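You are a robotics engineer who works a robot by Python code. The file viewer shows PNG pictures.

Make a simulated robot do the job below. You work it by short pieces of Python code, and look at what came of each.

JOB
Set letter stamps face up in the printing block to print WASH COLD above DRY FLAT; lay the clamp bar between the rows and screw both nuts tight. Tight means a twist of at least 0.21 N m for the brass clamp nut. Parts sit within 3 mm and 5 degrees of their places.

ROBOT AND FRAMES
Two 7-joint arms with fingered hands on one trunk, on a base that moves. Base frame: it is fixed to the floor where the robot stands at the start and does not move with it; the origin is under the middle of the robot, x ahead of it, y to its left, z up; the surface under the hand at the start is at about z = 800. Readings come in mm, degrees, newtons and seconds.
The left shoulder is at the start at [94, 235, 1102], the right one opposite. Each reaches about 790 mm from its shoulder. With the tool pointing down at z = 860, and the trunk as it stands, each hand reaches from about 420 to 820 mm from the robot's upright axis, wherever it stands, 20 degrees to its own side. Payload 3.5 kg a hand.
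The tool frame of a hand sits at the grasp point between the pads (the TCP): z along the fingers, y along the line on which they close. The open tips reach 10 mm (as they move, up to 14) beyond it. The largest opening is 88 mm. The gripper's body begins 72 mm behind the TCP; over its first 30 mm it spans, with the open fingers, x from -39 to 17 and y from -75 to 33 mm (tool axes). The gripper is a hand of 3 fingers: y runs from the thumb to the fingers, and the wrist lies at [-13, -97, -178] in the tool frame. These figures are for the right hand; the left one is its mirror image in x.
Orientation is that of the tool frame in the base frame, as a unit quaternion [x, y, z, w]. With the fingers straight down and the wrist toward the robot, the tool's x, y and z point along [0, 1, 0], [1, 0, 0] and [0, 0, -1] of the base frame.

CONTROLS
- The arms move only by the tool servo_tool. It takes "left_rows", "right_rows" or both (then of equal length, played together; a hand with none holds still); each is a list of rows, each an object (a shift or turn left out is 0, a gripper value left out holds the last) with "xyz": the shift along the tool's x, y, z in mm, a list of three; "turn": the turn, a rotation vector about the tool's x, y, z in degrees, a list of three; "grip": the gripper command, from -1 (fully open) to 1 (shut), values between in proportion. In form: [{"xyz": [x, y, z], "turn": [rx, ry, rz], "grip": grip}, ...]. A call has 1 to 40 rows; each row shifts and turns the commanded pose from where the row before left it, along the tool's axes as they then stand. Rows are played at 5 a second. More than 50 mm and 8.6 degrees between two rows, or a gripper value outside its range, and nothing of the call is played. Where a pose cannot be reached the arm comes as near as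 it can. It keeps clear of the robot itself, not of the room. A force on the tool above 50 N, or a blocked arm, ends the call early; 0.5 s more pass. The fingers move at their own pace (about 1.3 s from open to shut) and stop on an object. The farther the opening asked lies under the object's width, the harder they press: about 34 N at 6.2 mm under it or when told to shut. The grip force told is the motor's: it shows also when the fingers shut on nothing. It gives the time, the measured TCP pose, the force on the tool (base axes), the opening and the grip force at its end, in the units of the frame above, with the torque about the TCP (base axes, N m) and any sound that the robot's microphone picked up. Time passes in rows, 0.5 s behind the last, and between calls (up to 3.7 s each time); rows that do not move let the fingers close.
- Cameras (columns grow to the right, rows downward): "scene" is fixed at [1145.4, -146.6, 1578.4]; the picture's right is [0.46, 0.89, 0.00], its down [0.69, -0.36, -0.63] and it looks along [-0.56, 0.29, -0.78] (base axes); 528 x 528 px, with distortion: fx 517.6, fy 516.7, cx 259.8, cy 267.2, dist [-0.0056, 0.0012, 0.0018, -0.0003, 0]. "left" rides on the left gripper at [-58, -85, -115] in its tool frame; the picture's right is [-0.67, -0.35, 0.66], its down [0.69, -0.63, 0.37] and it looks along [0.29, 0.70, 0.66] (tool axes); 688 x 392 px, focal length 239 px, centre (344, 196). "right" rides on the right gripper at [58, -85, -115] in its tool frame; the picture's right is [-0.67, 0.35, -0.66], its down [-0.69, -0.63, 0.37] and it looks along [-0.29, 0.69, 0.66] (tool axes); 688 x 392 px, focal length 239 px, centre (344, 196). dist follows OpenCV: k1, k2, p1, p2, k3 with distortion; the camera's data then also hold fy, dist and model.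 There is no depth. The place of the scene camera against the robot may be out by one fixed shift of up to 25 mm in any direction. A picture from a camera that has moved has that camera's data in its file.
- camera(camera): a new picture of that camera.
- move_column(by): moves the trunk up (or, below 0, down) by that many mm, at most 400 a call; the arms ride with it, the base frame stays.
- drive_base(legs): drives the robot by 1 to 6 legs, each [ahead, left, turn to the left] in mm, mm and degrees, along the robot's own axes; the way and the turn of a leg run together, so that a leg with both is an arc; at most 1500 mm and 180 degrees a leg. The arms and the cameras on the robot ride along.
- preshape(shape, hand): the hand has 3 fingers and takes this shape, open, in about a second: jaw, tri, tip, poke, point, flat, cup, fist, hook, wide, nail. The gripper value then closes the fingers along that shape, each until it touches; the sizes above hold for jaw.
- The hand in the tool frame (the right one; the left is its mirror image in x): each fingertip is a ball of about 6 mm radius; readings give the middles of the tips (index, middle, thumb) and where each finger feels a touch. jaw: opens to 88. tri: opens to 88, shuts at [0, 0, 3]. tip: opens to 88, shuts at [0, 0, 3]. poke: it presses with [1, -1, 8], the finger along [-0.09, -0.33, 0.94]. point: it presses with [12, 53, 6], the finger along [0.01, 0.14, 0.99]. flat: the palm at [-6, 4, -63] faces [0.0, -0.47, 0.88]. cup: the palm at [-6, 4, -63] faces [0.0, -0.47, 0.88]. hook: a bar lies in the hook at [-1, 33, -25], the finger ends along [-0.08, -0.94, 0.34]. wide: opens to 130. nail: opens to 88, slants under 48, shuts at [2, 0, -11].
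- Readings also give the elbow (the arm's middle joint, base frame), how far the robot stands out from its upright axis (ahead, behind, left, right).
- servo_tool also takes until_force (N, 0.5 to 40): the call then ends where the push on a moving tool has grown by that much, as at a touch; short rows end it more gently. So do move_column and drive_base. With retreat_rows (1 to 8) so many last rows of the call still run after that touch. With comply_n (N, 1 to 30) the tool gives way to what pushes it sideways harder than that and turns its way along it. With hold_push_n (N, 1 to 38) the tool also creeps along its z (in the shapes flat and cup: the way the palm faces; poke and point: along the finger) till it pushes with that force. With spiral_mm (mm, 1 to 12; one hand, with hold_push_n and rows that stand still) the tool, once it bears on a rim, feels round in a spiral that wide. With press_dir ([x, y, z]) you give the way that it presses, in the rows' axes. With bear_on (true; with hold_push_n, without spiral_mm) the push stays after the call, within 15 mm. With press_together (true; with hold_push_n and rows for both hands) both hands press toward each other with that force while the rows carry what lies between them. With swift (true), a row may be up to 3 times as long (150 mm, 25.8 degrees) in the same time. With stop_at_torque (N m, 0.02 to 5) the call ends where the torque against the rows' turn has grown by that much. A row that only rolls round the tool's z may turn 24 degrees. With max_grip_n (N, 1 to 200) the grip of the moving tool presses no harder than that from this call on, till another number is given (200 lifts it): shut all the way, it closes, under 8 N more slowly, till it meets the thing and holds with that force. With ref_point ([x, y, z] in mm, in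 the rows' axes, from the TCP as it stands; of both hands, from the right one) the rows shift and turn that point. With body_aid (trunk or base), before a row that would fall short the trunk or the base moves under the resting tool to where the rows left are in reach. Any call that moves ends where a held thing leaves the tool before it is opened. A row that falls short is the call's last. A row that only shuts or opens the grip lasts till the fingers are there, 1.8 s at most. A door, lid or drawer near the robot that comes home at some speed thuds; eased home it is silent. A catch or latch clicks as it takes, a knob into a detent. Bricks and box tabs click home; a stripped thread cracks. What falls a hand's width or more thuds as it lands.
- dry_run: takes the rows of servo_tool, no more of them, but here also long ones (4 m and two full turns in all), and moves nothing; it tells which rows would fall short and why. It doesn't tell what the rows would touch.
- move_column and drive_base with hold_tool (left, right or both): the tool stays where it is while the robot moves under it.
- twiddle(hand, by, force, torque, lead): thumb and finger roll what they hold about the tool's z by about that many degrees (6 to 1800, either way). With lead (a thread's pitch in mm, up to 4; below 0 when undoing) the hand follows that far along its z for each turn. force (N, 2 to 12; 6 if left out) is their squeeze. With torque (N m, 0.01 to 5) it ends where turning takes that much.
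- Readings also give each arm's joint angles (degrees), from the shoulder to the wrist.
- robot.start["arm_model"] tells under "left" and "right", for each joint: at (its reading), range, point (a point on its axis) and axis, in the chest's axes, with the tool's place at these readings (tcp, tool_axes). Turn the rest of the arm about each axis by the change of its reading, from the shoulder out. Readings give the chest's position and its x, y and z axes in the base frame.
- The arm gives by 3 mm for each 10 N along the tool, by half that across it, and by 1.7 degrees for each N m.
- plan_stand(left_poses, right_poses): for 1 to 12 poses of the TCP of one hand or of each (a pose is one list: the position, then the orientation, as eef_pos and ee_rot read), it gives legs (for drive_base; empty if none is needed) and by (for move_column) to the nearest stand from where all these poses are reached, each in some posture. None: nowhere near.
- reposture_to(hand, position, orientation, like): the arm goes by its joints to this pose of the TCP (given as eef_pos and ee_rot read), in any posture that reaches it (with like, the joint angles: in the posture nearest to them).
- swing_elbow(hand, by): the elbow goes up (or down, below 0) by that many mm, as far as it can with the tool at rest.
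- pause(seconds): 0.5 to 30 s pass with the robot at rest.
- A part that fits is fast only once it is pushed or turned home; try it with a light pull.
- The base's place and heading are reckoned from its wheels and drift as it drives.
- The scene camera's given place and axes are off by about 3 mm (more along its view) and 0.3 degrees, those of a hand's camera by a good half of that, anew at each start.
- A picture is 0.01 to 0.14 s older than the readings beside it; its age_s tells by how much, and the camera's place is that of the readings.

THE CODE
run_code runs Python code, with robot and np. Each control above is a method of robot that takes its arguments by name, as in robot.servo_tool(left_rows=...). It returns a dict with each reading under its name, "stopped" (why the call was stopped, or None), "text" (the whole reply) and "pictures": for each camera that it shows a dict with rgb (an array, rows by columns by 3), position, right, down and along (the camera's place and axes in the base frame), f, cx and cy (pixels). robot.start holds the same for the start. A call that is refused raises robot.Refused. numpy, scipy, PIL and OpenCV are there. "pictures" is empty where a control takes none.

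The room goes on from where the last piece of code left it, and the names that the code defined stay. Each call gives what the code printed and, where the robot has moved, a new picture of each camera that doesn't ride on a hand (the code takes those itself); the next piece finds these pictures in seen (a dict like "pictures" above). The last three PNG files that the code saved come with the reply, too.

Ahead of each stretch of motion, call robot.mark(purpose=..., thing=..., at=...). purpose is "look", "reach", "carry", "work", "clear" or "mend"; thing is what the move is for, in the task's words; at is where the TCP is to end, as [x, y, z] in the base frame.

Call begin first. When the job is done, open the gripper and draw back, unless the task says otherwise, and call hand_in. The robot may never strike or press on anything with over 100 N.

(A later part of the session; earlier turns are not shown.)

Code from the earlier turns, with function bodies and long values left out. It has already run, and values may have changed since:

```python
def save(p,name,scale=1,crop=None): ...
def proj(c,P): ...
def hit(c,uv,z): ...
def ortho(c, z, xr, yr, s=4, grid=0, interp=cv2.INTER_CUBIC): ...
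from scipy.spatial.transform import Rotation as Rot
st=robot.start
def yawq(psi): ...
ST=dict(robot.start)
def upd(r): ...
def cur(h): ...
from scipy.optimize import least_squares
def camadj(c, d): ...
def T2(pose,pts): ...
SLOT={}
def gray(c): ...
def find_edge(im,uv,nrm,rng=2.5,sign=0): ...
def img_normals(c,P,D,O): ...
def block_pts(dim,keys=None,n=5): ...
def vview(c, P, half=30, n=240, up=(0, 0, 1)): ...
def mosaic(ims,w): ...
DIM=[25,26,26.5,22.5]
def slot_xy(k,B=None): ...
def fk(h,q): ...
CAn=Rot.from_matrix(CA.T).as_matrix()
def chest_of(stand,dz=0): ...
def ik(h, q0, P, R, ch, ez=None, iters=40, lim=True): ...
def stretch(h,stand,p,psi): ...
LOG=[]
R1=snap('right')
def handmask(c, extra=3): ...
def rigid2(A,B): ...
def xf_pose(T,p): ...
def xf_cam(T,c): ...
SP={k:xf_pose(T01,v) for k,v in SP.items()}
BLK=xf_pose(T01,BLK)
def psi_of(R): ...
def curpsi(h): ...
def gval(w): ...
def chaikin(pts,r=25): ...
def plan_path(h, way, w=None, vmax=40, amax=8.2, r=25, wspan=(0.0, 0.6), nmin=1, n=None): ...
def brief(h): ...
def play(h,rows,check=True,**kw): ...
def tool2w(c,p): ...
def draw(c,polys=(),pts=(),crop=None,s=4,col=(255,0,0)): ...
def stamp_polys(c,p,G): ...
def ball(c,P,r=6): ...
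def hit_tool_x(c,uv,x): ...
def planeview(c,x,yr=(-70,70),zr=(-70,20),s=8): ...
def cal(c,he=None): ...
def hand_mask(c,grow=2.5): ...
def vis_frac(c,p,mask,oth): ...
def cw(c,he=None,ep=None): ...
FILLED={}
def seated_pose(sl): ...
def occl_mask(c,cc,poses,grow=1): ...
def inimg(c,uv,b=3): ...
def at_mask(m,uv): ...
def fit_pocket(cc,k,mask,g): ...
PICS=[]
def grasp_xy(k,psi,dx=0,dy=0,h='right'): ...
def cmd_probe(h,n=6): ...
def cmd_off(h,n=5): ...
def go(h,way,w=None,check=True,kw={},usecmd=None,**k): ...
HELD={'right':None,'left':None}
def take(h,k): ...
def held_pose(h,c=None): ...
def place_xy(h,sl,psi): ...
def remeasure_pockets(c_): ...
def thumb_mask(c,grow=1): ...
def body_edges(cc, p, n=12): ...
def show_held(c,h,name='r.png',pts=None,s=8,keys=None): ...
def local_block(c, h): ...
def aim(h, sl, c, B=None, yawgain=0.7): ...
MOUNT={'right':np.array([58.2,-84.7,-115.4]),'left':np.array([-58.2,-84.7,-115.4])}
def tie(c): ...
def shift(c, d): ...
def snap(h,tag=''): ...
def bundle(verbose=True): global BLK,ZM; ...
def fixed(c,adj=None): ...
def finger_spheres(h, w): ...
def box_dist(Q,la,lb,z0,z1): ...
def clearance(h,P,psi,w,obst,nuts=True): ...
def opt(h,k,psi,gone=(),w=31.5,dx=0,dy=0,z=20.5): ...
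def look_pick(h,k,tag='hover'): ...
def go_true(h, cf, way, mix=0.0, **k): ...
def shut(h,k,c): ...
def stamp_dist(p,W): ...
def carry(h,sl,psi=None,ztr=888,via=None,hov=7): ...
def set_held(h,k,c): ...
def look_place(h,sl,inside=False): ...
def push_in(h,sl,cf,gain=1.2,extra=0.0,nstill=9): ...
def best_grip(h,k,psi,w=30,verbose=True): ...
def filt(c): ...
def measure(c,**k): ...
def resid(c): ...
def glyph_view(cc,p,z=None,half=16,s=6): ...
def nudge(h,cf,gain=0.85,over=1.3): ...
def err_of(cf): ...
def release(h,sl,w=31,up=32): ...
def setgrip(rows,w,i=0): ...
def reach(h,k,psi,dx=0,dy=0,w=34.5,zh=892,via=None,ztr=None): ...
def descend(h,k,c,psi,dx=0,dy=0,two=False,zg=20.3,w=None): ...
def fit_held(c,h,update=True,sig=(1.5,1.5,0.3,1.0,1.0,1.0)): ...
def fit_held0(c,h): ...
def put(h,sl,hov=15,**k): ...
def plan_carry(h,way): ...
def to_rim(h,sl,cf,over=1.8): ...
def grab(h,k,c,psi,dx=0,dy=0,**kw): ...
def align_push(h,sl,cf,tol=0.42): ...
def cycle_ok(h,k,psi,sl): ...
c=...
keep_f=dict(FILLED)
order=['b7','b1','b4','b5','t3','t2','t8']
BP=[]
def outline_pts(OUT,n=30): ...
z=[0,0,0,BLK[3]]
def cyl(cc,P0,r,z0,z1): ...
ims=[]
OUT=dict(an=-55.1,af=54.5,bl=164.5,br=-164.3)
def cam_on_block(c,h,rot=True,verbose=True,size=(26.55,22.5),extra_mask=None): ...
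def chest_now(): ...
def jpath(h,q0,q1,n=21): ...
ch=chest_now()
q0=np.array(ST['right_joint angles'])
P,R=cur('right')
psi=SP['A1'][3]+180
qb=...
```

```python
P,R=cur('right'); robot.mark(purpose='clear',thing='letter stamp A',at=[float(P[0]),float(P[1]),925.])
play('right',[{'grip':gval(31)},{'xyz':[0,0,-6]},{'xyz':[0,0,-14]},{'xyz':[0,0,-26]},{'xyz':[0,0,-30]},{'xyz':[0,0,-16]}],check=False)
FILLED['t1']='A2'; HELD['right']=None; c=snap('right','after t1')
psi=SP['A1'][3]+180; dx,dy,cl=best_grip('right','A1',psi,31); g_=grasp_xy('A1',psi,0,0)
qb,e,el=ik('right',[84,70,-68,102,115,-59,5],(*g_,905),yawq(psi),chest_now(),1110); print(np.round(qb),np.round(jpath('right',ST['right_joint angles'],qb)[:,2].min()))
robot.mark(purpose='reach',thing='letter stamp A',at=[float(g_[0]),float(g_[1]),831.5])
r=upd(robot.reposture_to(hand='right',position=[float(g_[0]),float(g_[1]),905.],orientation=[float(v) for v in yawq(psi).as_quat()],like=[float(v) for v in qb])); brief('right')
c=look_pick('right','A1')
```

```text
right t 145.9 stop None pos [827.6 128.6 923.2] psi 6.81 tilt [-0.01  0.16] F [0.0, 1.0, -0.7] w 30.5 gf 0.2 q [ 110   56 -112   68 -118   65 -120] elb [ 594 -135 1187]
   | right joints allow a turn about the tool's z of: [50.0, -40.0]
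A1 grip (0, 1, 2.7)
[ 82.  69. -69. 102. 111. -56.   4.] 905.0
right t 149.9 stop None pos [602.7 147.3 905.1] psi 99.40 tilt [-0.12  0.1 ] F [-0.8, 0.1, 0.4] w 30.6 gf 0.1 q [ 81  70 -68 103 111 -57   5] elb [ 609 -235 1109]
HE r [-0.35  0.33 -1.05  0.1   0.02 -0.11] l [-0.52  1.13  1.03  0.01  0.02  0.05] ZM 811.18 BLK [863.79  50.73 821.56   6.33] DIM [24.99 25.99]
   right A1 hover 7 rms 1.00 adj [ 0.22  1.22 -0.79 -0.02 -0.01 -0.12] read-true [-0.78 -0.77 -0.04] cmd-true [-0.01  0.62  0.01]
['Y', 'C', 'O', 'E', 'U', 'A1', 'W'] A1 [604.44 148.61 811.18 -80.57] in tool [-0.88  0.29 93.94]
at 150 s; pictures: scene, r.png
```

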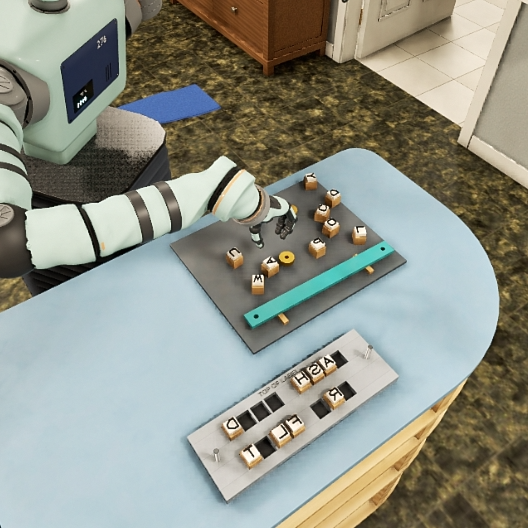

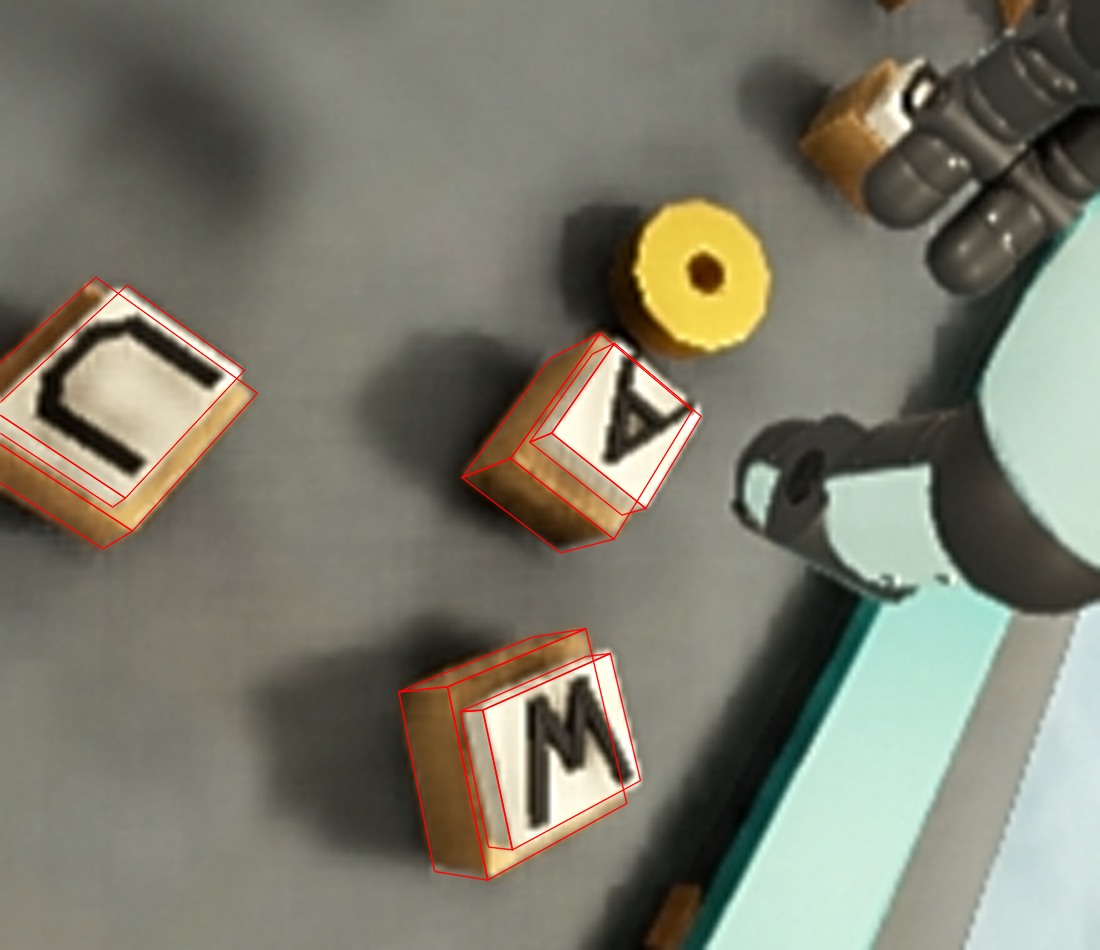

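```python
psi=SP['A1'][3]+180
if cycle_ok('right','A1',psi,'b6') and grab('right','A1',c,psi,0,0.4,two=True): cf=put('right','b6',hov=18)
```

```text
A1 every row is in reach
right t 151.4 stop None pos [604.  147.9 842.8] psi 99.40 tilt [-0.01  0.11] F [0.7, 0.2, 0.2] w 30.6 gf 0.1 q [ 74  66 -69 101 104 -50   2] elb [ 609 -232 1077]
   | right joints allow a turn about the tool's z of: [110.0, -110.0]
HE r [-0.35  0.35 -1.05  0.11  0.02 -0.1 ] l [-0.56  1.12  1.03  0.01  0.02  0.05] ZM 811.20 BLK [863.8   50.7  821.55   6.32] DIM [24.99 25.99]
   right A1 low 5 rms 0.76 adj [-0.68  1.34 -0.08 -0.    0.01 -0.09] read-true [-0.36  0.4   0.16] cmd-true [-0.74  0.74  0.07]
['Y', 'E', 'U', 'A1', 'W'] A1 [604.44 148.59 811.2  -80.63] in tool [-0.14  1.08 31.44]
right t 152.5 stop None pos [602.2 149.6 831.7] psi 99.40 tilt [-0.01  0.11] F [-0.5, 0.9, 0.0] w 30.6 gf 0.2 q [ 73  66 -69 100 102 -50   2] elb [ 609 -230 1068]
   | right joints allow a turn about the tool's z of: [110.0, -110.0]
HE r [-0.36  0.34 -1.06  0.11  0.03 -0.09] l [-0.54  1.1   1.04  0.01  0.03  0.04] ZM 811.19 BLK [863.79  50.73 821.53   6.32] DIM [24.99 25.99]
   right A1 open 5 rms 1.11 adj [-0.08 -0.16 -1.09 -0.04  0.06 -0.11] read-true [-0.42  0.83 -0.68] cmd-true [ 0.    0.08 -0.73]
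['Y', 'O', 'E', 'U', 'W'] A1 [604.43 148.59 811.19 -80.63] in tool [-1.76 -0.31 21.08]
right t 153.4 stop None pos [602.3 149.7 832. ] psi 99.40 tilt [-0.01  0.11] F [0.3, -0.4, 0.2] w 21.4 gf 15.4 q [ 73  66 -69 100 102 -50   2] elb [ 609 -230 1068]
   | left_mean force: [-0.05, 0.03, 0.2] | right_mean force: [0.0, 0.15, -0.1] | right_touch: [[5.1, 14.0, 3.2], [-9.3, 13.1, 3.9], [-0.1, -11.5, 3.6]] | right joints allow a turn about the tool's z of: [110.0, -110.0]
in tool at grasp [-1.76 -0.31 22.03]
right t 157.6 stop None pos [896.4 -22.  862.7] psi 6.49 tilt [ 0.12 -0.72] F [0.0, 0.4, 0.4] w 20.8 gf 15.5 q [ 78  72 -74  68  81 -65  78] elb [ 608 -251 1100]
   | right_touch: [[6.4, 13.2, 2.9], [-8.5, 12.5, 3.0], [0.3, -12.9, 1.8]] | right joints allow a turn about the tool's z of: [60.0, -70.0]
held: ok [ 0.14  0.88 -0.   -2.43 -1.33 -0.07] n 42 12 6 rms 0.24 in tool [-0.9  -0.07 22.02] yaw-psi 177.46
foot - pocket [-0.13  0.98] yaw err -2.46 foot over rim 20.3
   n (124, 52) adj [-0.03 -0.1   0.72] cmd-true [ 0.7  -0.38 -0.37]
right t 158.6 stop None pos [898.  -22.9 845. ] psi 7.87 tilt [-0.18  0.31] F [0.4, 0.0, -0.1] w 20.8 gf 14.6 q [ 76  72 -76  67  80 -60  76] elb [ 607 -256 1101]
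   | right_touch: [[7.0, 14.6, 3.2], [-8.3, 13.1, 3.9], [0.3, -12.6, 2.1]] | right joints allow a turn about the tool's z of: [60.0, -60.0]
held: HIDDEN [ 0.29  0.26  0.   -0.18 -0.55 -0.05] n 26 1 7 rms 0.27 in tool [-1.76 -0.31 22.03] yaw-psi 179.71
foot - pocket [-0.39  0.5 ] yaw err -1.09 foot over rim 2.2
   n (116, 56) adj [-0.79 -0.65 -0.25] cmd-true [ 0.75 -0.31 -0.73]
right t 159.1 stop None pos [898.2 -23.3 845. ] psi 8.76 tilt [-0.19  0.31] F [-1.2, 0.4, 0.5] w 20.8 gf 14.7 q [ 76  72 -76  67  80 -59  74] elb [ 608 -252 1098]
   | right_touch: [[6.3, 13.6, 3.4], [-9.4, 12.6, 3.3], [-0.6, -13.3, 2.1]] | right joints allow a turn about the tool's z of: [60.0, -60.0]
held: HIDDEN [ 0.26  0.23  0.   -0.25 -0.52 -0.05] n 26 1 7 rms 0.28 in tool [-1.76 -0.31 22.03] yaw-psi 179.64
foot - pocket [0.28 0.46] yaw err -0.15 foot over rim 1.3
   n (116, 54) adj [-0.48  0.42  0.01] cmd-true [ 0.36 -0.69 -0.74]
right t 159.3 stop None pos [898.  -23.3 845. ] psi 8.76 tilt [-0.19  0.31] F [-0.5, 0.4, -0.6] w 20.8 gf 15.4 q [ 76  72 -76  67  80 -59  74] elb [ 608 -252 1098]
   | right_touch: [[6.2, 14.0, 3.4], [-9.3, 13.3, 3.3], [0.1, -12.6, 2.5]] | right joints allow a turn about the tool's z of: [60.0, -60.0]
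held: HIDDEN [ 0.27  0.24  0.   -0.24 -0.57 -0.05] n 26 1 7 rms 0.27 in tool [-1.76 -0.31 22.03] yaw-psi 179.65
foot - pocket [0.15 0.34] yaw err -0.09 foot over rim 1.4
   n (116, 57) adj [-0.55  0.33  0.08] cmd-true [ 0.33 -1.02 -0.81]
right t 161.9 stop None pos [897.6 -23.1 832.9] psi 8.76 tilt [-0.02  0.32] F [-1.8, -0.6, 3.4] w 20.9 gf 15.3 q [ 75  71 -76  66  79 -58  74] elb [ 608 -250 1091]
   | left_mean force: [0.11, -0.04, -0.17] | right_mean force: [-0.65, -0.11, 0.81] | right_touch: [[6.2, 13.0, 2.9], [-9.5, 12.2, 3.2], [0.4, -12.3, 2.5]] | right joints allow a turn about the tool's z of: [60.0, -60.0]
foot - pocket [0.04 0.34] yaw err -0.06 foot over rim -9.3
   n (116, 51) adj [-0.62 -0.65 -0.58] cmd-true [ 0.77 -0.95 -2.22]
SEATED
at 162 s; pictures: scene, r.png
```

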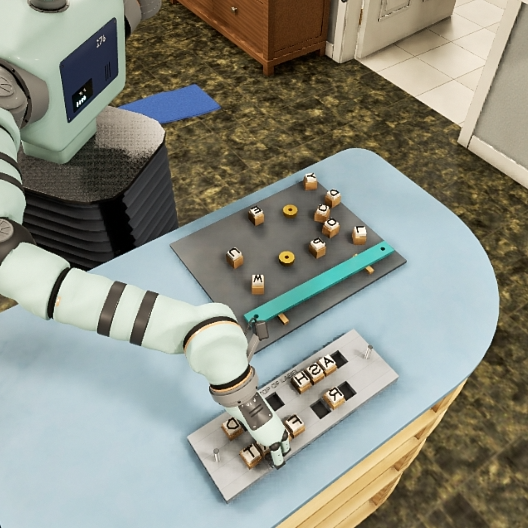

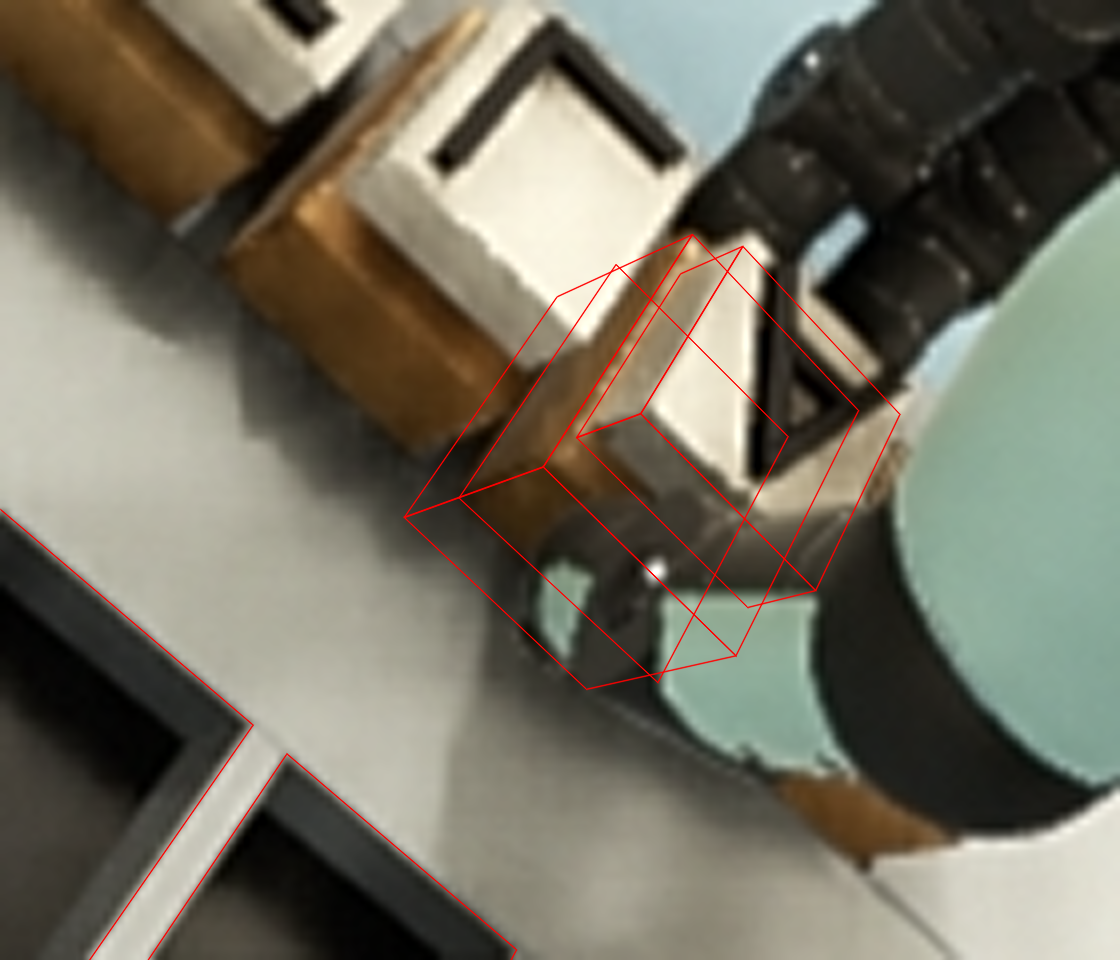

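```python
c=release('right','b6')
psi=SP['W'][3]+180; dx,dy,cl=best_grip('right','W',psi,33)
cycle_ok('right','O',SP['O'][3],'t6')
if cycle_ok('right','W',psi,'t0'): c=reach('right','W',psi,dx,dy)
```

```text
right t 164.0 stop None pos [898.2 -23.8 865.1] psi 8.76 tilt [-0.19  0.31] F [-0.1, -0.5, 0.9] w 31.1 gf 0.1 q [ 78  73 -74  68  82 -62  73] elb [ 605 -255 1102]
   | right joints allow a turn about the tool's z of: [60.0, -60.0]
W grip (0, 0, 5)
O every row is in reach
W every row is in reach
right t 169.1 stop None pos [627.1 107.9 892.8] psi 150.92 tilt [0.4  0.23] F [0.6, 0.0, -0.9] w 34.0 gf 0.2 q [ 76  60 -58  79 150 -99 -48] elb [ 610 -200 1073]
   | right joints allow a turn about the tool's z of: [170.0, -30.0]
HE r [-0.35  0.33 -1.05  0.1   0.03 -0.09] l [-0.54  1.11  1.02  0.01  0.03  0.05] ZM 811.16 BLK [863.82  50.71 821.54   6.32] DIM [24.99 26.  ]
   right W hover 3 rms 0.47 adj [-0.6  -0.93 -0.34  0.03  0.05 -0.03] read-true [-0.34 -0.39 -0.19] cmd-true [ 0.46 -1.27 -1.34]
['E', 'U', 'W'] W [629.33 109.17 811.16 -29.25] in tool [-1.12 -0.79 81.94]
at 169 s; pictures: scene, l.png, r.png
```

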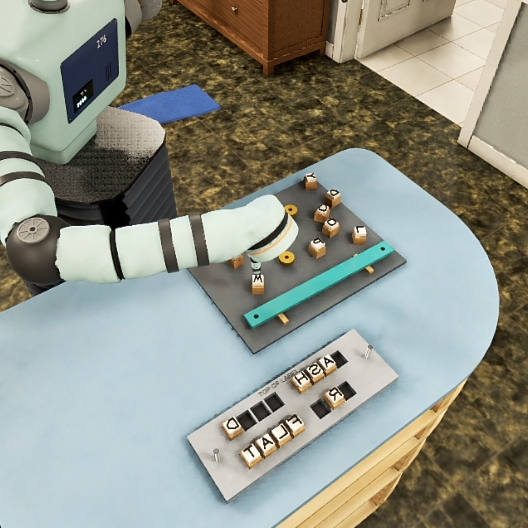

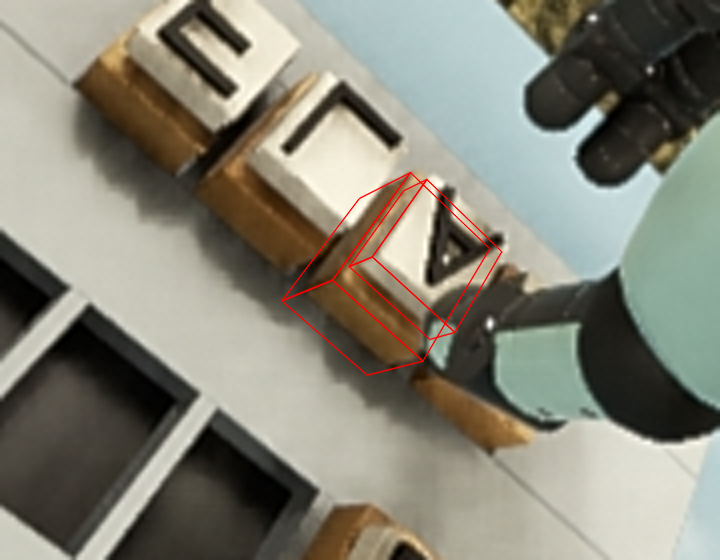

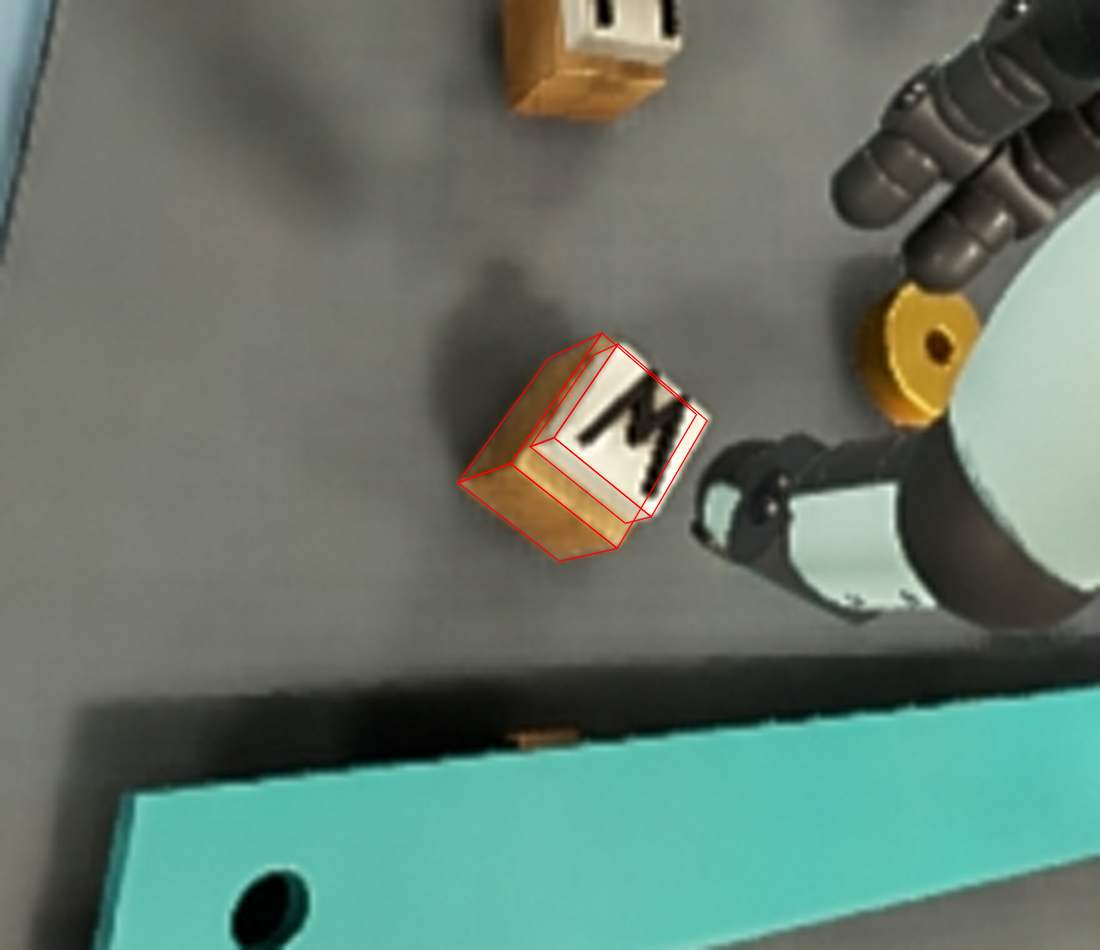

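```python
if grab('right','W',c,psi): cf=put('right','t0')
```

```text
right t 170.4 stop None pos [629.2 108.  829.9] psi 150.82 tilt [-0.55 -0.19] F [-0.2, -0.6, -0.3] w 34.0 gf 0.0 q [ 70  56 -58  74 145 -96 -54] elb [ 605 -190 1039]
   | right joints allow a turn about the tool's z of: [160.0, -60.0]
HE r [-0.38  0.33 -1.07  0.1   0.03 -0.08] l [-0.56  1.13  1.02  0.    0.03  0.05] ZM 811.15 BLK [863.83  50.62 821.56   6.31] DIM [24.99 26.  ]
   right W open 3 rms 0.29 adj [ 0.25  0.61  0.11  0.05  0.02 -0.05] read-true [ 0.17 -0.48 -1.36] cmd-true [-0.26 -0.89 -0.28]
['E', 'U', 'W'] W [629.33 109.1  811.15 -29.21] in tool [-0.7  -0.12 20.21]
right t 171.5 stop None pos [629.2 108.  830.2] psi 150.67 tilt [-0.55 -0.19] F [0.0, 0.2, 0.7] w 22.4 gf 14.9 q [ 70  56 -58  75 145 -96 -54] elb [ 605 -190 1039]
   | left_mean force: [-0.12, -0.27, -0.02] | right_mean force: [-0.09, -0.25, 0.03] | right_touch: [[5.4, 14.5, 2.6], [-9.0, 14.5, 2.6], [-0.8, -12.0, 1.0]] | right joints allow a turn about the tool's z of: [160.0, -60.0]
in tool at grasp [-0.7  -0.12 21.16]
right t 176.3 stop None pos [826.8 151.3 859.8] psi 6.32 tilt [ 0.26 -0.23] F [-0.3, -0.1, -0.3] w 21.1 gf 15.1 q [ 89  50 -81  60  80 -76  96] elb [ 602 -128 1092]
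   | right_touch: [[4.4, 13.4, 2.9], [-9.3, 13.5, 2.8], [-0.4, -12.1, 2.7]] | right joints allow a turn about the tool's z of: [40.0, -80.0]
held: ok [ 0.1  -0.31 -0.   -1.83 -1.07 -0.06] n 42 12 6 rms 0.26 in tool [-1.02 -0.05 21.16] yaw-psi 178.19
foot - pocket [-1.3  -1.02] yaw err -1.79 foot over rim 17.3
   n (85, 66) adj [-0.61 -0.58 -1.03] cmd-true [ 0.92  0.77 -1.08]
right t 177.4 stop None pos [826.5 153.2 843. ] psi 7.38 tilt [-0.02  0.32] F [0.0, 0.2, -0.2] w 21.1 gf 15.0 q [ 87  49 -81  59  78 -73  95] elb [ 600 -126 1086]
   | right_touch: [[5.1, 13.3, 3.1], [-9.9, 12.6, 2.8], [0.0, -13.4, 3.5]] | right joints allow a turn about the tool's z of: [40.0, -70.0]
held: ok [ 0.2  -0.56 -0.   -0.88 -0.7  -0.1 ] n 43 12 7 rms 0.16 in tool [-1.29  0.01 21.15] yaw-psi 179.14
foot - pocket [-0.62  0.17] yaw err 0.21 foot over rim 0.8
   n (70, 59) adj [-0.77 -0.19  0.06] cmd-true [ 0.96 -0.11  0.04]
right t 177.8 stop None pos [827.  153.5 843.1] psi 7.38 tilt [-0.18  0.31] F [0.6, -0.1, -0.7] w 21.1 gf 15.6 q [ 87  49 -81  59  78 -73  95] elb [ 602 -124 1087]
   | right_touch: [[5.6, 12.6, 3.2], [-9.7, 13.1, 2.7], [0.0, -12.3, 3.3]] | right joints allow a turn about the tool's z of: [40.0, -70.0]
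held: ok [ 0.12 -0.56  0.   -0.68 -0.74 -0.09] n 43 12 7 rms 0.15 in tool [-1.27 -0.07 21.15] yaw-psi 179.34
foot - pocket [-0.24  0.39] yaw err 0.41 foot over rim 0.9
   n (70, 58) adj [-0.76 -0.24  0.1 ] cmd-true [ 1.   -0.5  -0.06]
right t 180.3 stop None pos [827.  152.6 841.4] psi 7.38 tilt [-0.02  0.32] F [-1.7, -0.7, 3.2] w 21.1 gf 14.6 q [ 87  49 -81  58  78 -73  94] elb [ 601 -125 1085]
   | left_mean force: [0.07, 0.08, -0.15] | right_mean force: [-0.99, -0.51, 2.76] | right_touch: [[4.6, 13.5, 3.3], [-10.5, 13.6, 3.2], [-0.1, -12.8, 2.9]] | right joints allow a turn about the tool's z of: [30.0, -70.0]
held: ok [ 0.24 -0.76 -0.   -0.82 -0.66 -0.13] n 41 12 5 rms 0.18 in tool [-1.49  0.02 21.15] yaw-psi 179.20
foot - pocket [0.31 0.09] yaw err 0.23 foot over rim -0.5
   n (70, 56) adj [-0.46 -0.17 -0.23] cmd-true [-0.32  0.12 -2.12]
NOT IN
at 180 s; pictures: scene, r.png
```

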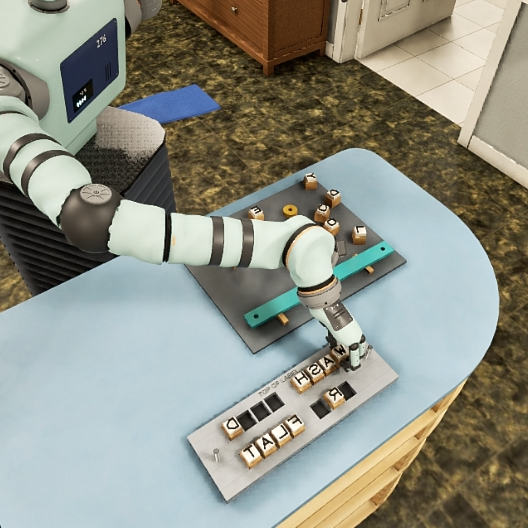

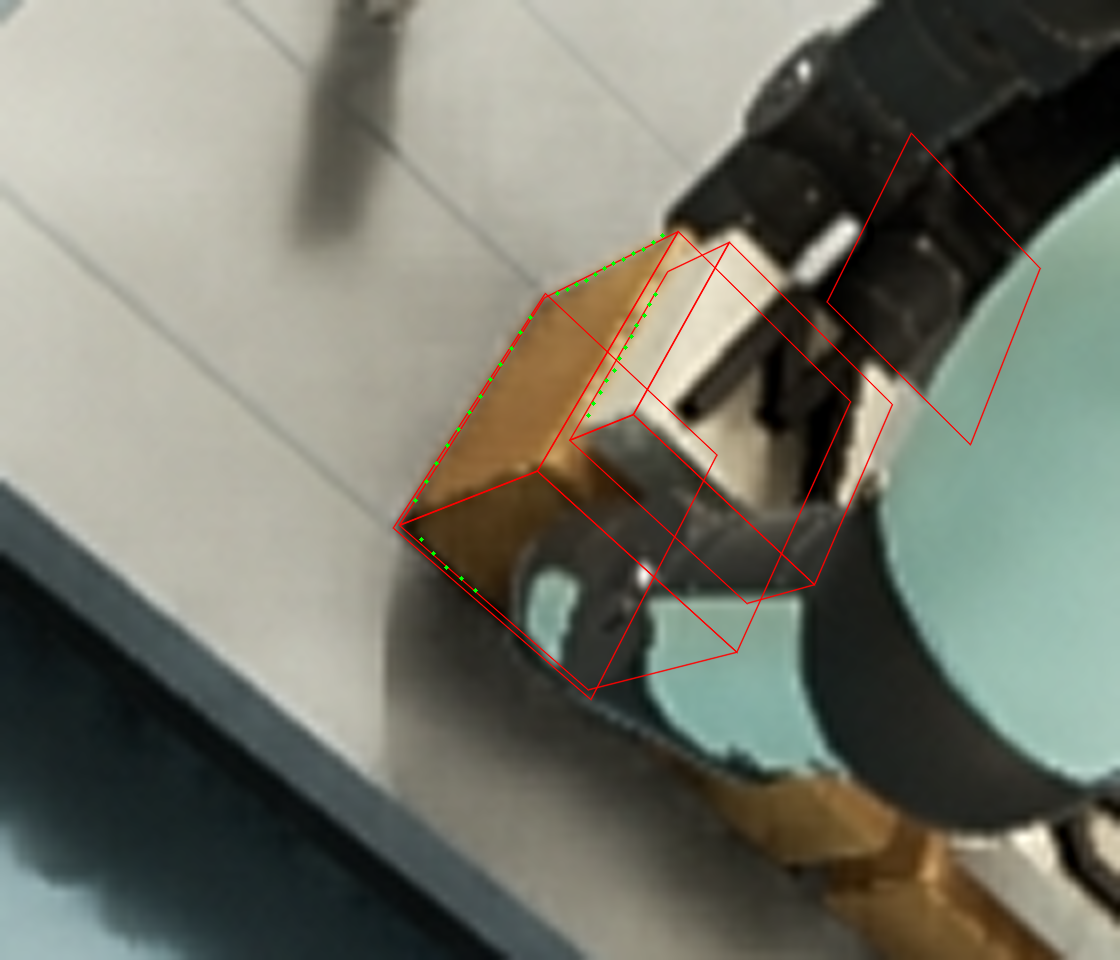

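```python
play('right',[{'xyz':[-0.3,-0.25,0]}]*3+[{}]*7,check=False,hold_push_n=2); cf=look_place('right','t0')
```

```text
right t 182.6 stop None pos [827.  150.9 835.8] psi 7.38 tilt [-0.02  0.32] F [0.0, 0.1, -0.3] w 21.1 gf 14.9 q [ 87  49 -81  59  77 -72  95] elb [ 598 -127 1083]
   | left_mean force: [0.18, 0.01, 0.23] | right_mean force: [-0.04, 0.0, -0.13] | right_touch: [[5.2, 13.1, 3.0], [-9.7, 13.8, 2.8], [0.2, -13.7, 3.2]] | right joints allow a turn about the tool's z of: [40.0, -70.0]
foot - pocket [-0.42 -0.95] yaw err 0.25 foot over rim -6.7
   n (70, 53) adj [-0.41 -0.78 -0.71] cmd-true [ 0.    0.2  -0.18]
at 183 s; pictures: scene, r.png
```

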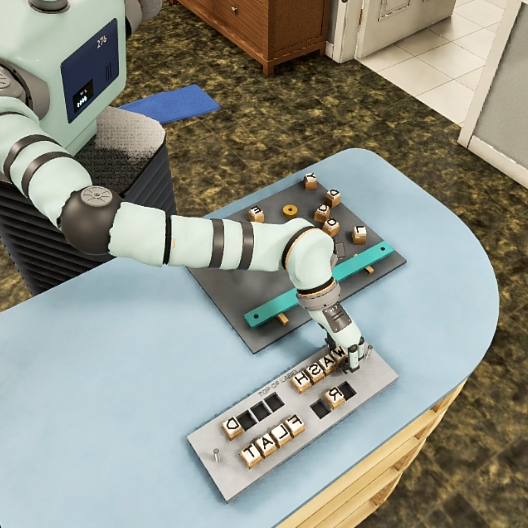

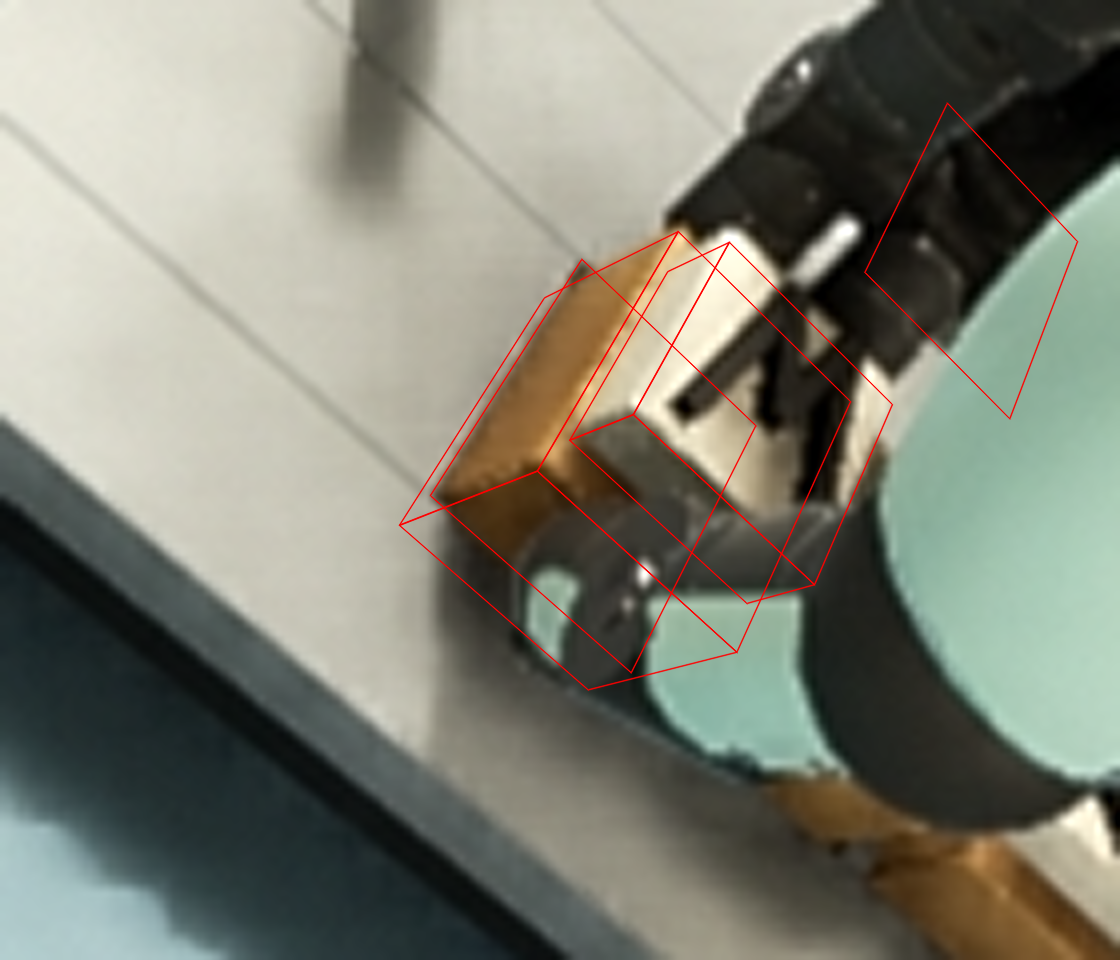

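```python
play('right',[{'xyz':[0.3,0.1,0]}]+[{}]*4,check=False,hold_push_n=3.5); cf=look_place('right','t0')
if cf['over']<-8.6:
    c=release('right','t0')
    psi=SP['O'][3]; dx,dy,cl=best_grip('right','O',psi,33)
    if cycle_ok('right','O',psi,'t6'): c=reach('right','O',psi,dx,dy)
```

```text
right t 183.8 stop None pos [826.9 153.4 833.6] psi 7.29 tilt [0.06 0.41] F [-0.9, 0.7, 3.5] w 21.2 gf 14.9 q [ 86  48 -81  58  77 -72  95] elb [ 599 -125 1077]
   | left_mean force: [-0.11, -0.06, -0.15] | right_mean force: [-0.14, -0.01, 2.1] | right_touch: [[5.5, 12.4, 3.8], [-9.2, 12.9, 3.3], [0.4, -13.2, 2.0]] | right joints allow a turn about the tool's z of: [40.0, -70.0]
foot - pocket [-0.26 -0.46] yaw err 0.22 foot over rim -9.4
   n (70, 53) adj [ 0.36 -0.14 -0.18] cmd-true [-0.14 -0.23 -2.1 ]
right t 185.9 stop None pos [827.4 151.6 863.3] psi 7.38 tilt [0.05 0.41] F [-0.4, -0.8, -0.7] w 29.3 gf 0.0 q [ 88  51 -80  61  80 -76  95] elb [ 601 -131 1095]
   | right joints allow a turn about the tool's z of: [40.0, -80.0]
O grip (0, 0, 5)
O every row is in reach
right t 190.0 stop None pos [576.4 302.5 893.2] psi 102.29 tilt [ 0.15 -0.33] F [-0.2, 1.2, 0.0] w 32.6 gf 0.0 q [ 87  38 -65  72 108 -65   4] elb [ 582  -81 1071]
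   | right joints allow a turn about the tool's z of: [140.0, -40.0]
HE r [-0.34  0.23 -1.09  0.09  0.02 -0.08] l [-0.47  1.07  1.07 -0.    0.03  0.05] ZM 811.10 BLK [863.79  50.68 821.6    6.32] DIM [24.99 26.  ]
   right O hover 5 rms 2.53 adj [-0.28 -0.78 -0.89 -0.01 -0.01 -0.02] read-true [ 0.55 -0.45  0.15] cmd-true [-1.3   1.27 -1.81]
['Y', 'D1', 'C', 'O', 'P'] O [575.84 305.04 811.1  102.01] in tool [-0.32  2.69 81.93]
at 190 s; pictures: scene, l.png, r.png
```

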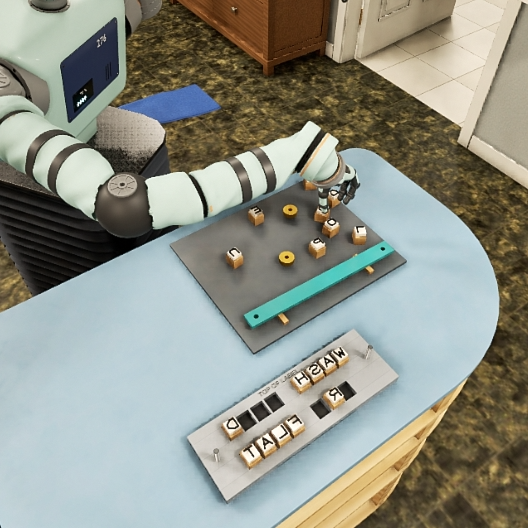

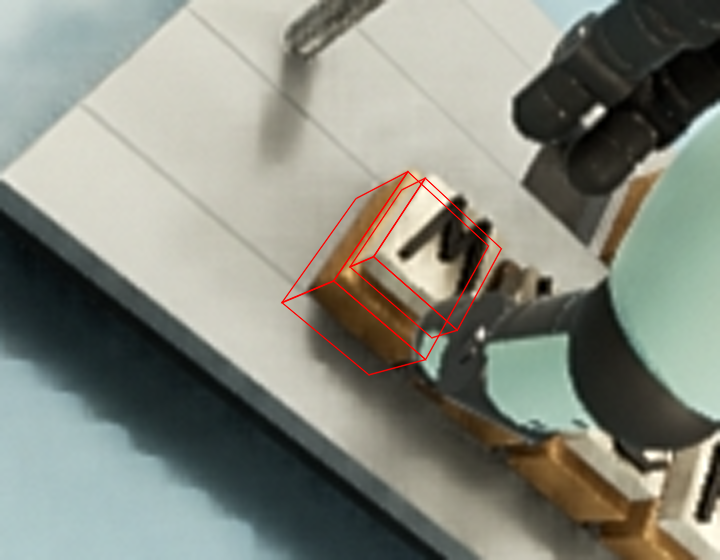

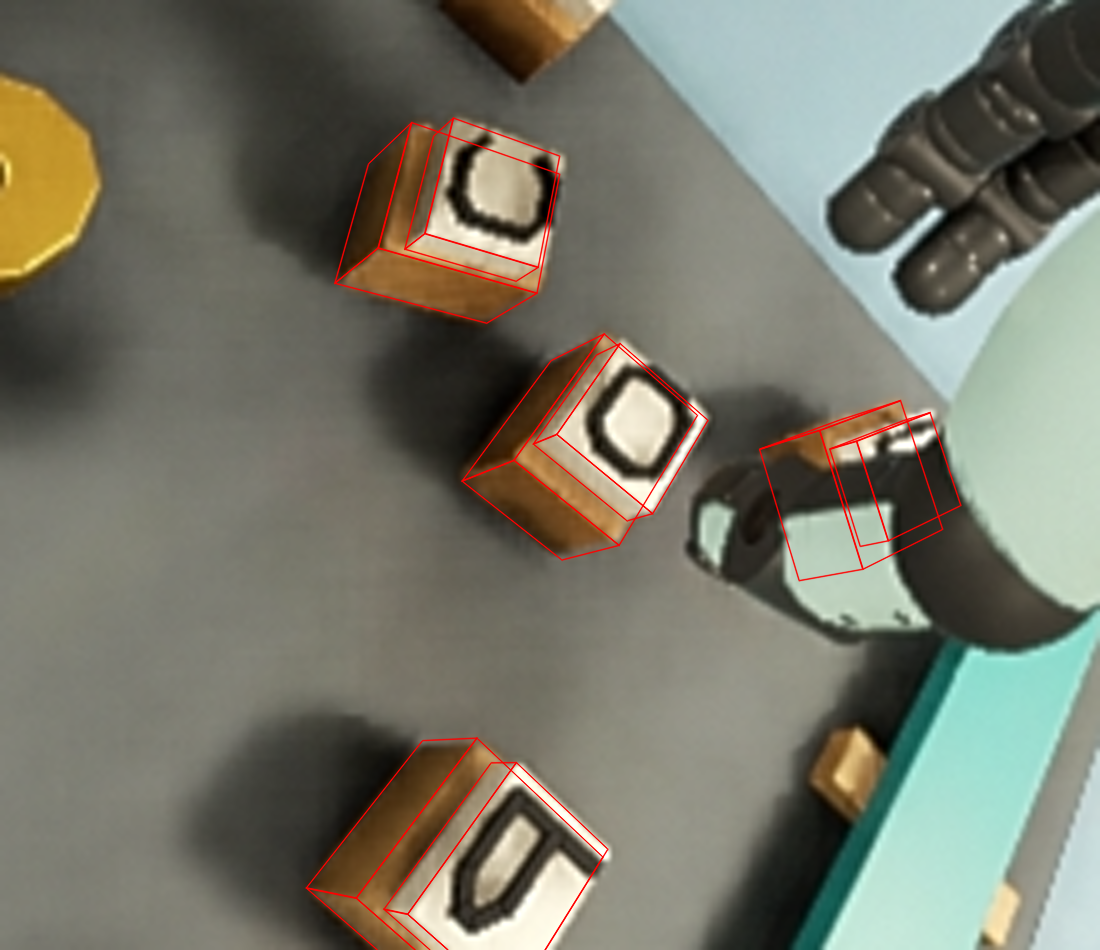

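```python
resid(c)
def drop_outliers(c,tol=1.2):
    cc=cw(fixed(c)); n=len(c['obs']); c['obs']=[o for o in c['obs'] if o[0]!='s' or np.linalg.norm(proj(cc,SP[o[1]][:3]+[0,0,14])-o[2])<tol]; return n-len(c['obs'])
if drop_outliers(c): bundle(1)
psi=SP['O'][3]
if grab('right','O',c,psi): cf=put('right','t6')
```

```text
Y [-0.16  0.44] yaw -0.0 260
   D1 [ 1.49 -2.85] yaw -0.7 249
   C [-0.05  0.17] yaw 0.9 224
   O [-0.32  0.1 ] yaw -1.2 225
   P [0.16 0.14] yaw -0.7 216
HE r [-0.36  0.26 -1.02  0.1   0.03 -0.08] l [-0.46  1.11  0.99  0.01  0.03  0.06] ZM 811.05 BLK [863.8   50.69 821.52   6.31] DIM [24.99 26.  ]
   right O hover 4 rms 0.47 adj [-0.24 -0.74 -1.17 -0.04 -0.02 -0.01] read-true [ 0.5  -0.48  0.43] cmd-true [-1.34  1.23 -1.53]
right t 191.4 stop None pos [573.2 304.6 831.3] psi 102.52 tilt [-0.14  0.22] F [0.3, -0.1, 0.1] w 32.6 gf 0.0 q [ 82  35 -67  69 103 -58  -2] elb [ 573  -76 1041]
   | right joints allow a turn about the tool's z of: [130.0, -40.0]
HE r [-0.38  0.29 -1.    0.1   0.03 -0.08] l [-0.47  1.14  0.98  0.01  0.03  0.06] ZM 811.05 BLK [863.81  50.67 821.5    6.31] DIM [24.99 26.  ]
   right O open 5 rms 0.52 adj [-0.6   0.67  0.05  0.    0.    0.02] read-true [-1.01 -0.36  0.39] cmd-true [ 0.17  0.33 -0.13]
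['Y', 'D1', 'C', 'O', 'P'] O [575.78 304.91 811.05 101.71] in tool [-1.57 -0.49 19.86]
right t 192.5 stop None pos [573.4 304.6 831.5] psi 102.52 tilt [-0.02  0.23] F [0.1, -0.1, 0.7] w 20.0 gf 14.7 q [ 82  35 -67  69 103 -58  -2] elb [ 573  -76 1041]
   | left_mean force: [-0.09, 0.04, -0.17] | right_mean force: [-0.11, 0.03, 0.22] | right_touch: [[4.8, 10.3, 2.9], [-9.5, 11.2, 3.3], [0.0, -15.4, 3.2]] | right joints allow a turn about the tool's z of: [130.0, -40.0]
in tool at grasp [-1.57 -0.49 20.81]
right t 197.0 stop None pos [842.9  -2.9 858.1] psi 6.16 tilt [ 0.09 -0.08] F [-0.3, -0.4, -0.5] w 18.8 gf 15.2 q [ 77  76 -75  84  77 -71  94] elb [ 603 -272 1110]
   | right_touch: [[4.0, 10.6, 2.8], [-10.2, 12.1, 3.6], [-0.9, -15.1, 1.9]] | right joints allow a turn about the tool's z of: [80.0, -100.0]
held: ok [-1.36 -0.87 -0.    0.78  0.19  0.17] n 32 12 6 rms 0.24 in tool [-2.3  -1.93 20.81] yaw-psi 0.10
foot - pocket [-3.76 -1.31] yaw err -0.13 foot over rim 15.6
   n (83, 66) adj [-1.17 -0.36 -0.37] cmd-true [ 0.26 -1.18 -0.78]
right t 197.9 stop None pos [846.2  -1.3 843.1] psi 6.16 tilt [ 0.01 -0.16] F [-0.1, -0.6, 0.8] w 18.8 gf 15.1 q [ 76  74 -75  82  75 -69  93] elb [ 607 -265 1098]
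   | right_touch: [[4.0, 10.8, 2.7], [-9.9, 11.7, 2.5], [-1.1, -15.3, 2.5]] | right joints allow a turn about the tool's z of: [80.0, -90.0]
held: ok [-1.44 -0.88 -0.    1.    0.09  0.35] n 40 12 7 rms 0.21 in tool [-2.3  -2.01 20.81] yaw-psi 0.32
foot - pocket [ 0.21 -0.24] yaw err 0.10 foot over rim 2.0
   n (70, 64) adj [-0.35 -0.47  0.86] cmd-true [ 0.   -0.39 -1.03]
right t 200.5 stop None pos [847.3  -1.3 831.9] psi 6.16 tilt [ 0.09 -0.08] F [-1.5, -1.0, 3.5] w 17.9 gf 15.0 q [ 75  74 -76  81  74 -68  93] elb [ 606 -263 1094]
   | left_mean force: [-0.02, 0.1, 0.22] | right_mean force: [-0.79, 0.05, 0.79] | right_touch: [[4.0, 11.6, 3.1], [-9.8, 11.1, 3.0], [0.2, -15.3, 2.9]] | right joints allow a turn about the tool's z of: [80.0, -90.0]
foot - pocket [ 0.38 -0.61] yaw err 0.06 foot over rim -9.4
   n (63, 59) adj [-1.1   1.22 -0.45] cmd-true [ 0.07  0.1  -2.18]
SEATED
at 201 s; pictures: scene, r.png
```

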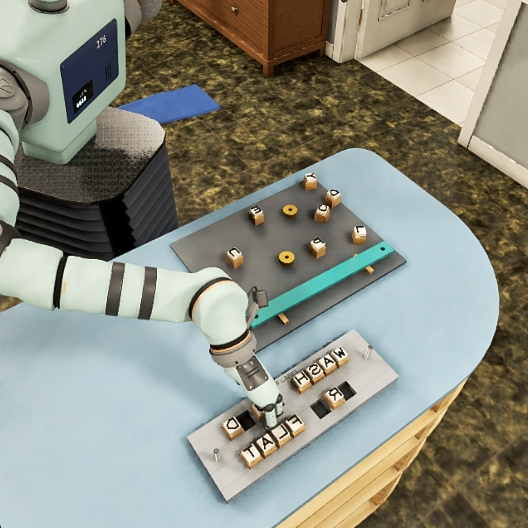

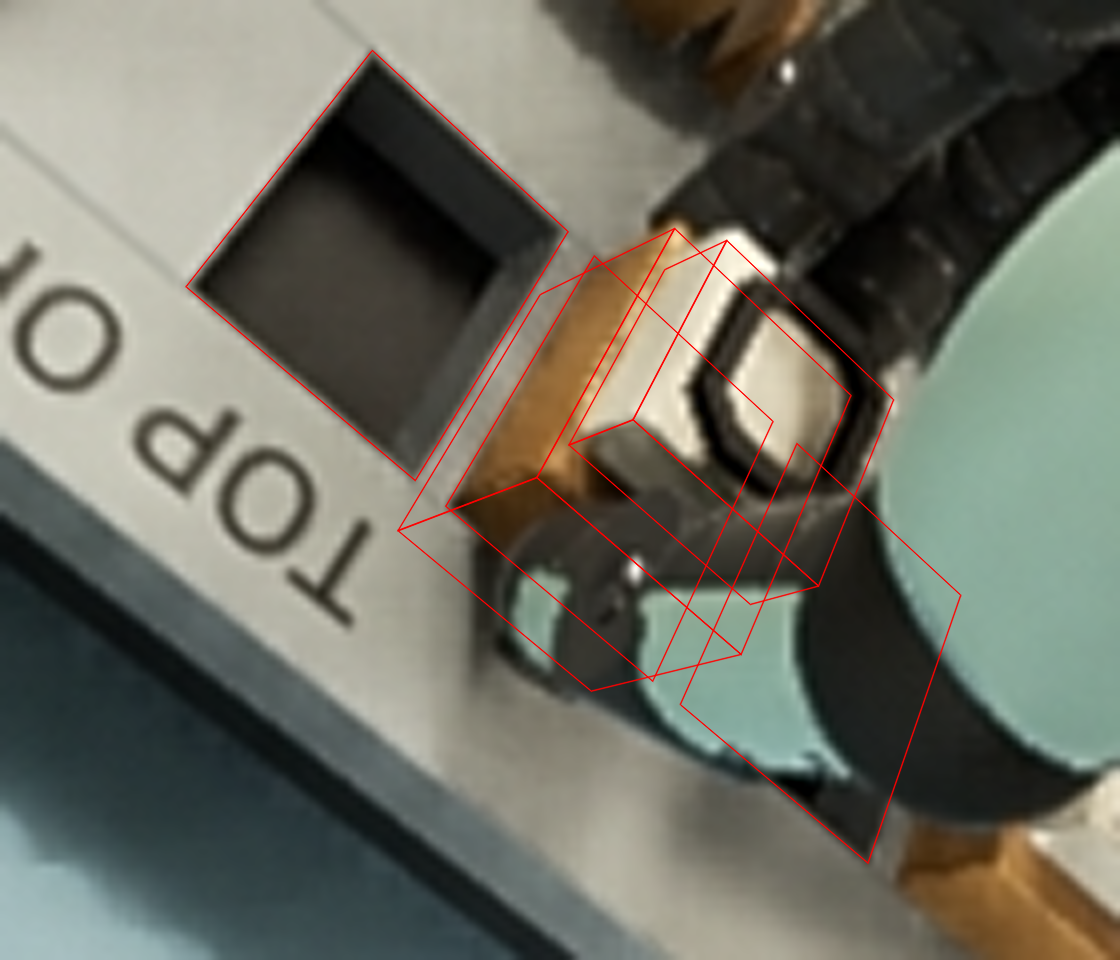

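```python
def chest_guess(stand,dz):
    c0,A=chest_of(stand); f=-dz/100.; Rz=Rot.from_euler('z',stand[2],degrees=True).as_matrix()
    A2=Rz@Rot.from_euler('y',15*f,degrees=True).as_matrix()@CAn
    sh=np.array([55.8,0,19.7]); s0=c0+A@sh; s1=s0+Rz@np.array([60*f,0,dz]); return s1-A2@sh,A2
def sweepL(ch,k,psi,sl,ezs):
    a=SP[k][:2]; b=slot_xy(sl)
    for ez in ezs:
        q,e,el=ik('left',st['left_joint angles'],(*((a+b)/2),870),yawq(6),ch,ez,lim=False,iters=100)
        qp,ep,elp=ik('left',q,(*b,840),yawq(6),ch,ez,lim=False,iters=100); mx=[]
        for t in np.linspace(0,1,12)[1:]:
            q,e,el=ik('left',q,(*((a+b)/2*(1-t)+a*t),880-48*t**4),yawq(6+(psi-6)*t),ch,ez,lim=False); mx.append(q)
        mx=np.array(mx); print('   ez',ez,'place',np.round(qp).astype(int),round(ep),'pick',np.round(q).astype(int),round(e),'max j5 %d'%mx[:,4].max())
for nm,ch in [('turned',chest_guess((84,20,-28),0)),('centred -60',chest_guess((130,-10,-1),-60)),('centred -100',chest_guess((130,-10,-1),-100))]:
    print(nm); sweepL(ch,'L1',SP['L1'][3]-180,'t7',(1050,1100,1150,1200))
# table edge in this frame
l=[l for l in PICS if l['tag']=='S hover'][0]; cc=cw(fixed(l)); save(ortho(cc,808,(380,480),(-40,200),5,20),'s.png')
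save(ortho(cw(fixed(R1)),808,(340,460),(40,480),3,20),'l.png')
```

```text
turned
   ez 1050 place [ 79  51 -65  65  71 -83  96] 0 pick [  18   84  -13   90  170 -169  -89] 0 max j5 179
   ez 1100 place [ 91  53 -90  65  81 -71  99] 0 pick [  30   94  -35   91  153 -138 -117] 0 max j5 169
   ez 1150 place [ 106   50 -119   65   93  -55  100] 0 pick [  72  100  -89   92  149 -118 -133] 0 max j5 173
   ez 1200 place [ 121   30 -167   64  133  -25   82] 1 pick [ 120   92 -150   91  151  -99 -148] 0 max j5 185
centred -60
   ez 1050 place [111  24 -83  55  84 -80  93] 0 pick [  89   75  -71   93  174 -162  -91] 0 max j5 181
   ez 1100 place [ 123   23 -109   55  100  -64   93] 0 pick [ 107   76  -97   93  160 -136 -116] 0 max j5 176
   ez 1150 place [ 139    6 -157   55  150  -36   71] 0 pick [ 126   72 -125   93  158 -117 -133] 0 max j5 183
   ez 1200 place [ 139   11 -149   58  133  -37   82] 19 pick [ 141   59 -153   92  164  -97 -153] 0 max j5 202
centred -100
   ez 1050 place [123  31 -88  66  90 -83 100] 0 pick [ 104   83  -79  100  178 -159  -92] 0 max j5 184
   ez 1100 place [ 134   29 -110   66  102  -68   98] 0 pick [ 128   82 -110  100  165 -135 -116] 0 max j5 180
   ez 1150 place [ 149   16 -145   65  130  -43   85] 0 pick [ 147   75 -138  100  162 -116 -133] 0 max j5 187
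   ez 1200 place [ 156    7 -162   67  152  -30   72] 16 pick [ 159   60 -163   99  167  -97 -154] 0 max j5 206
at 201 s; pictures: s.png, l.png
```

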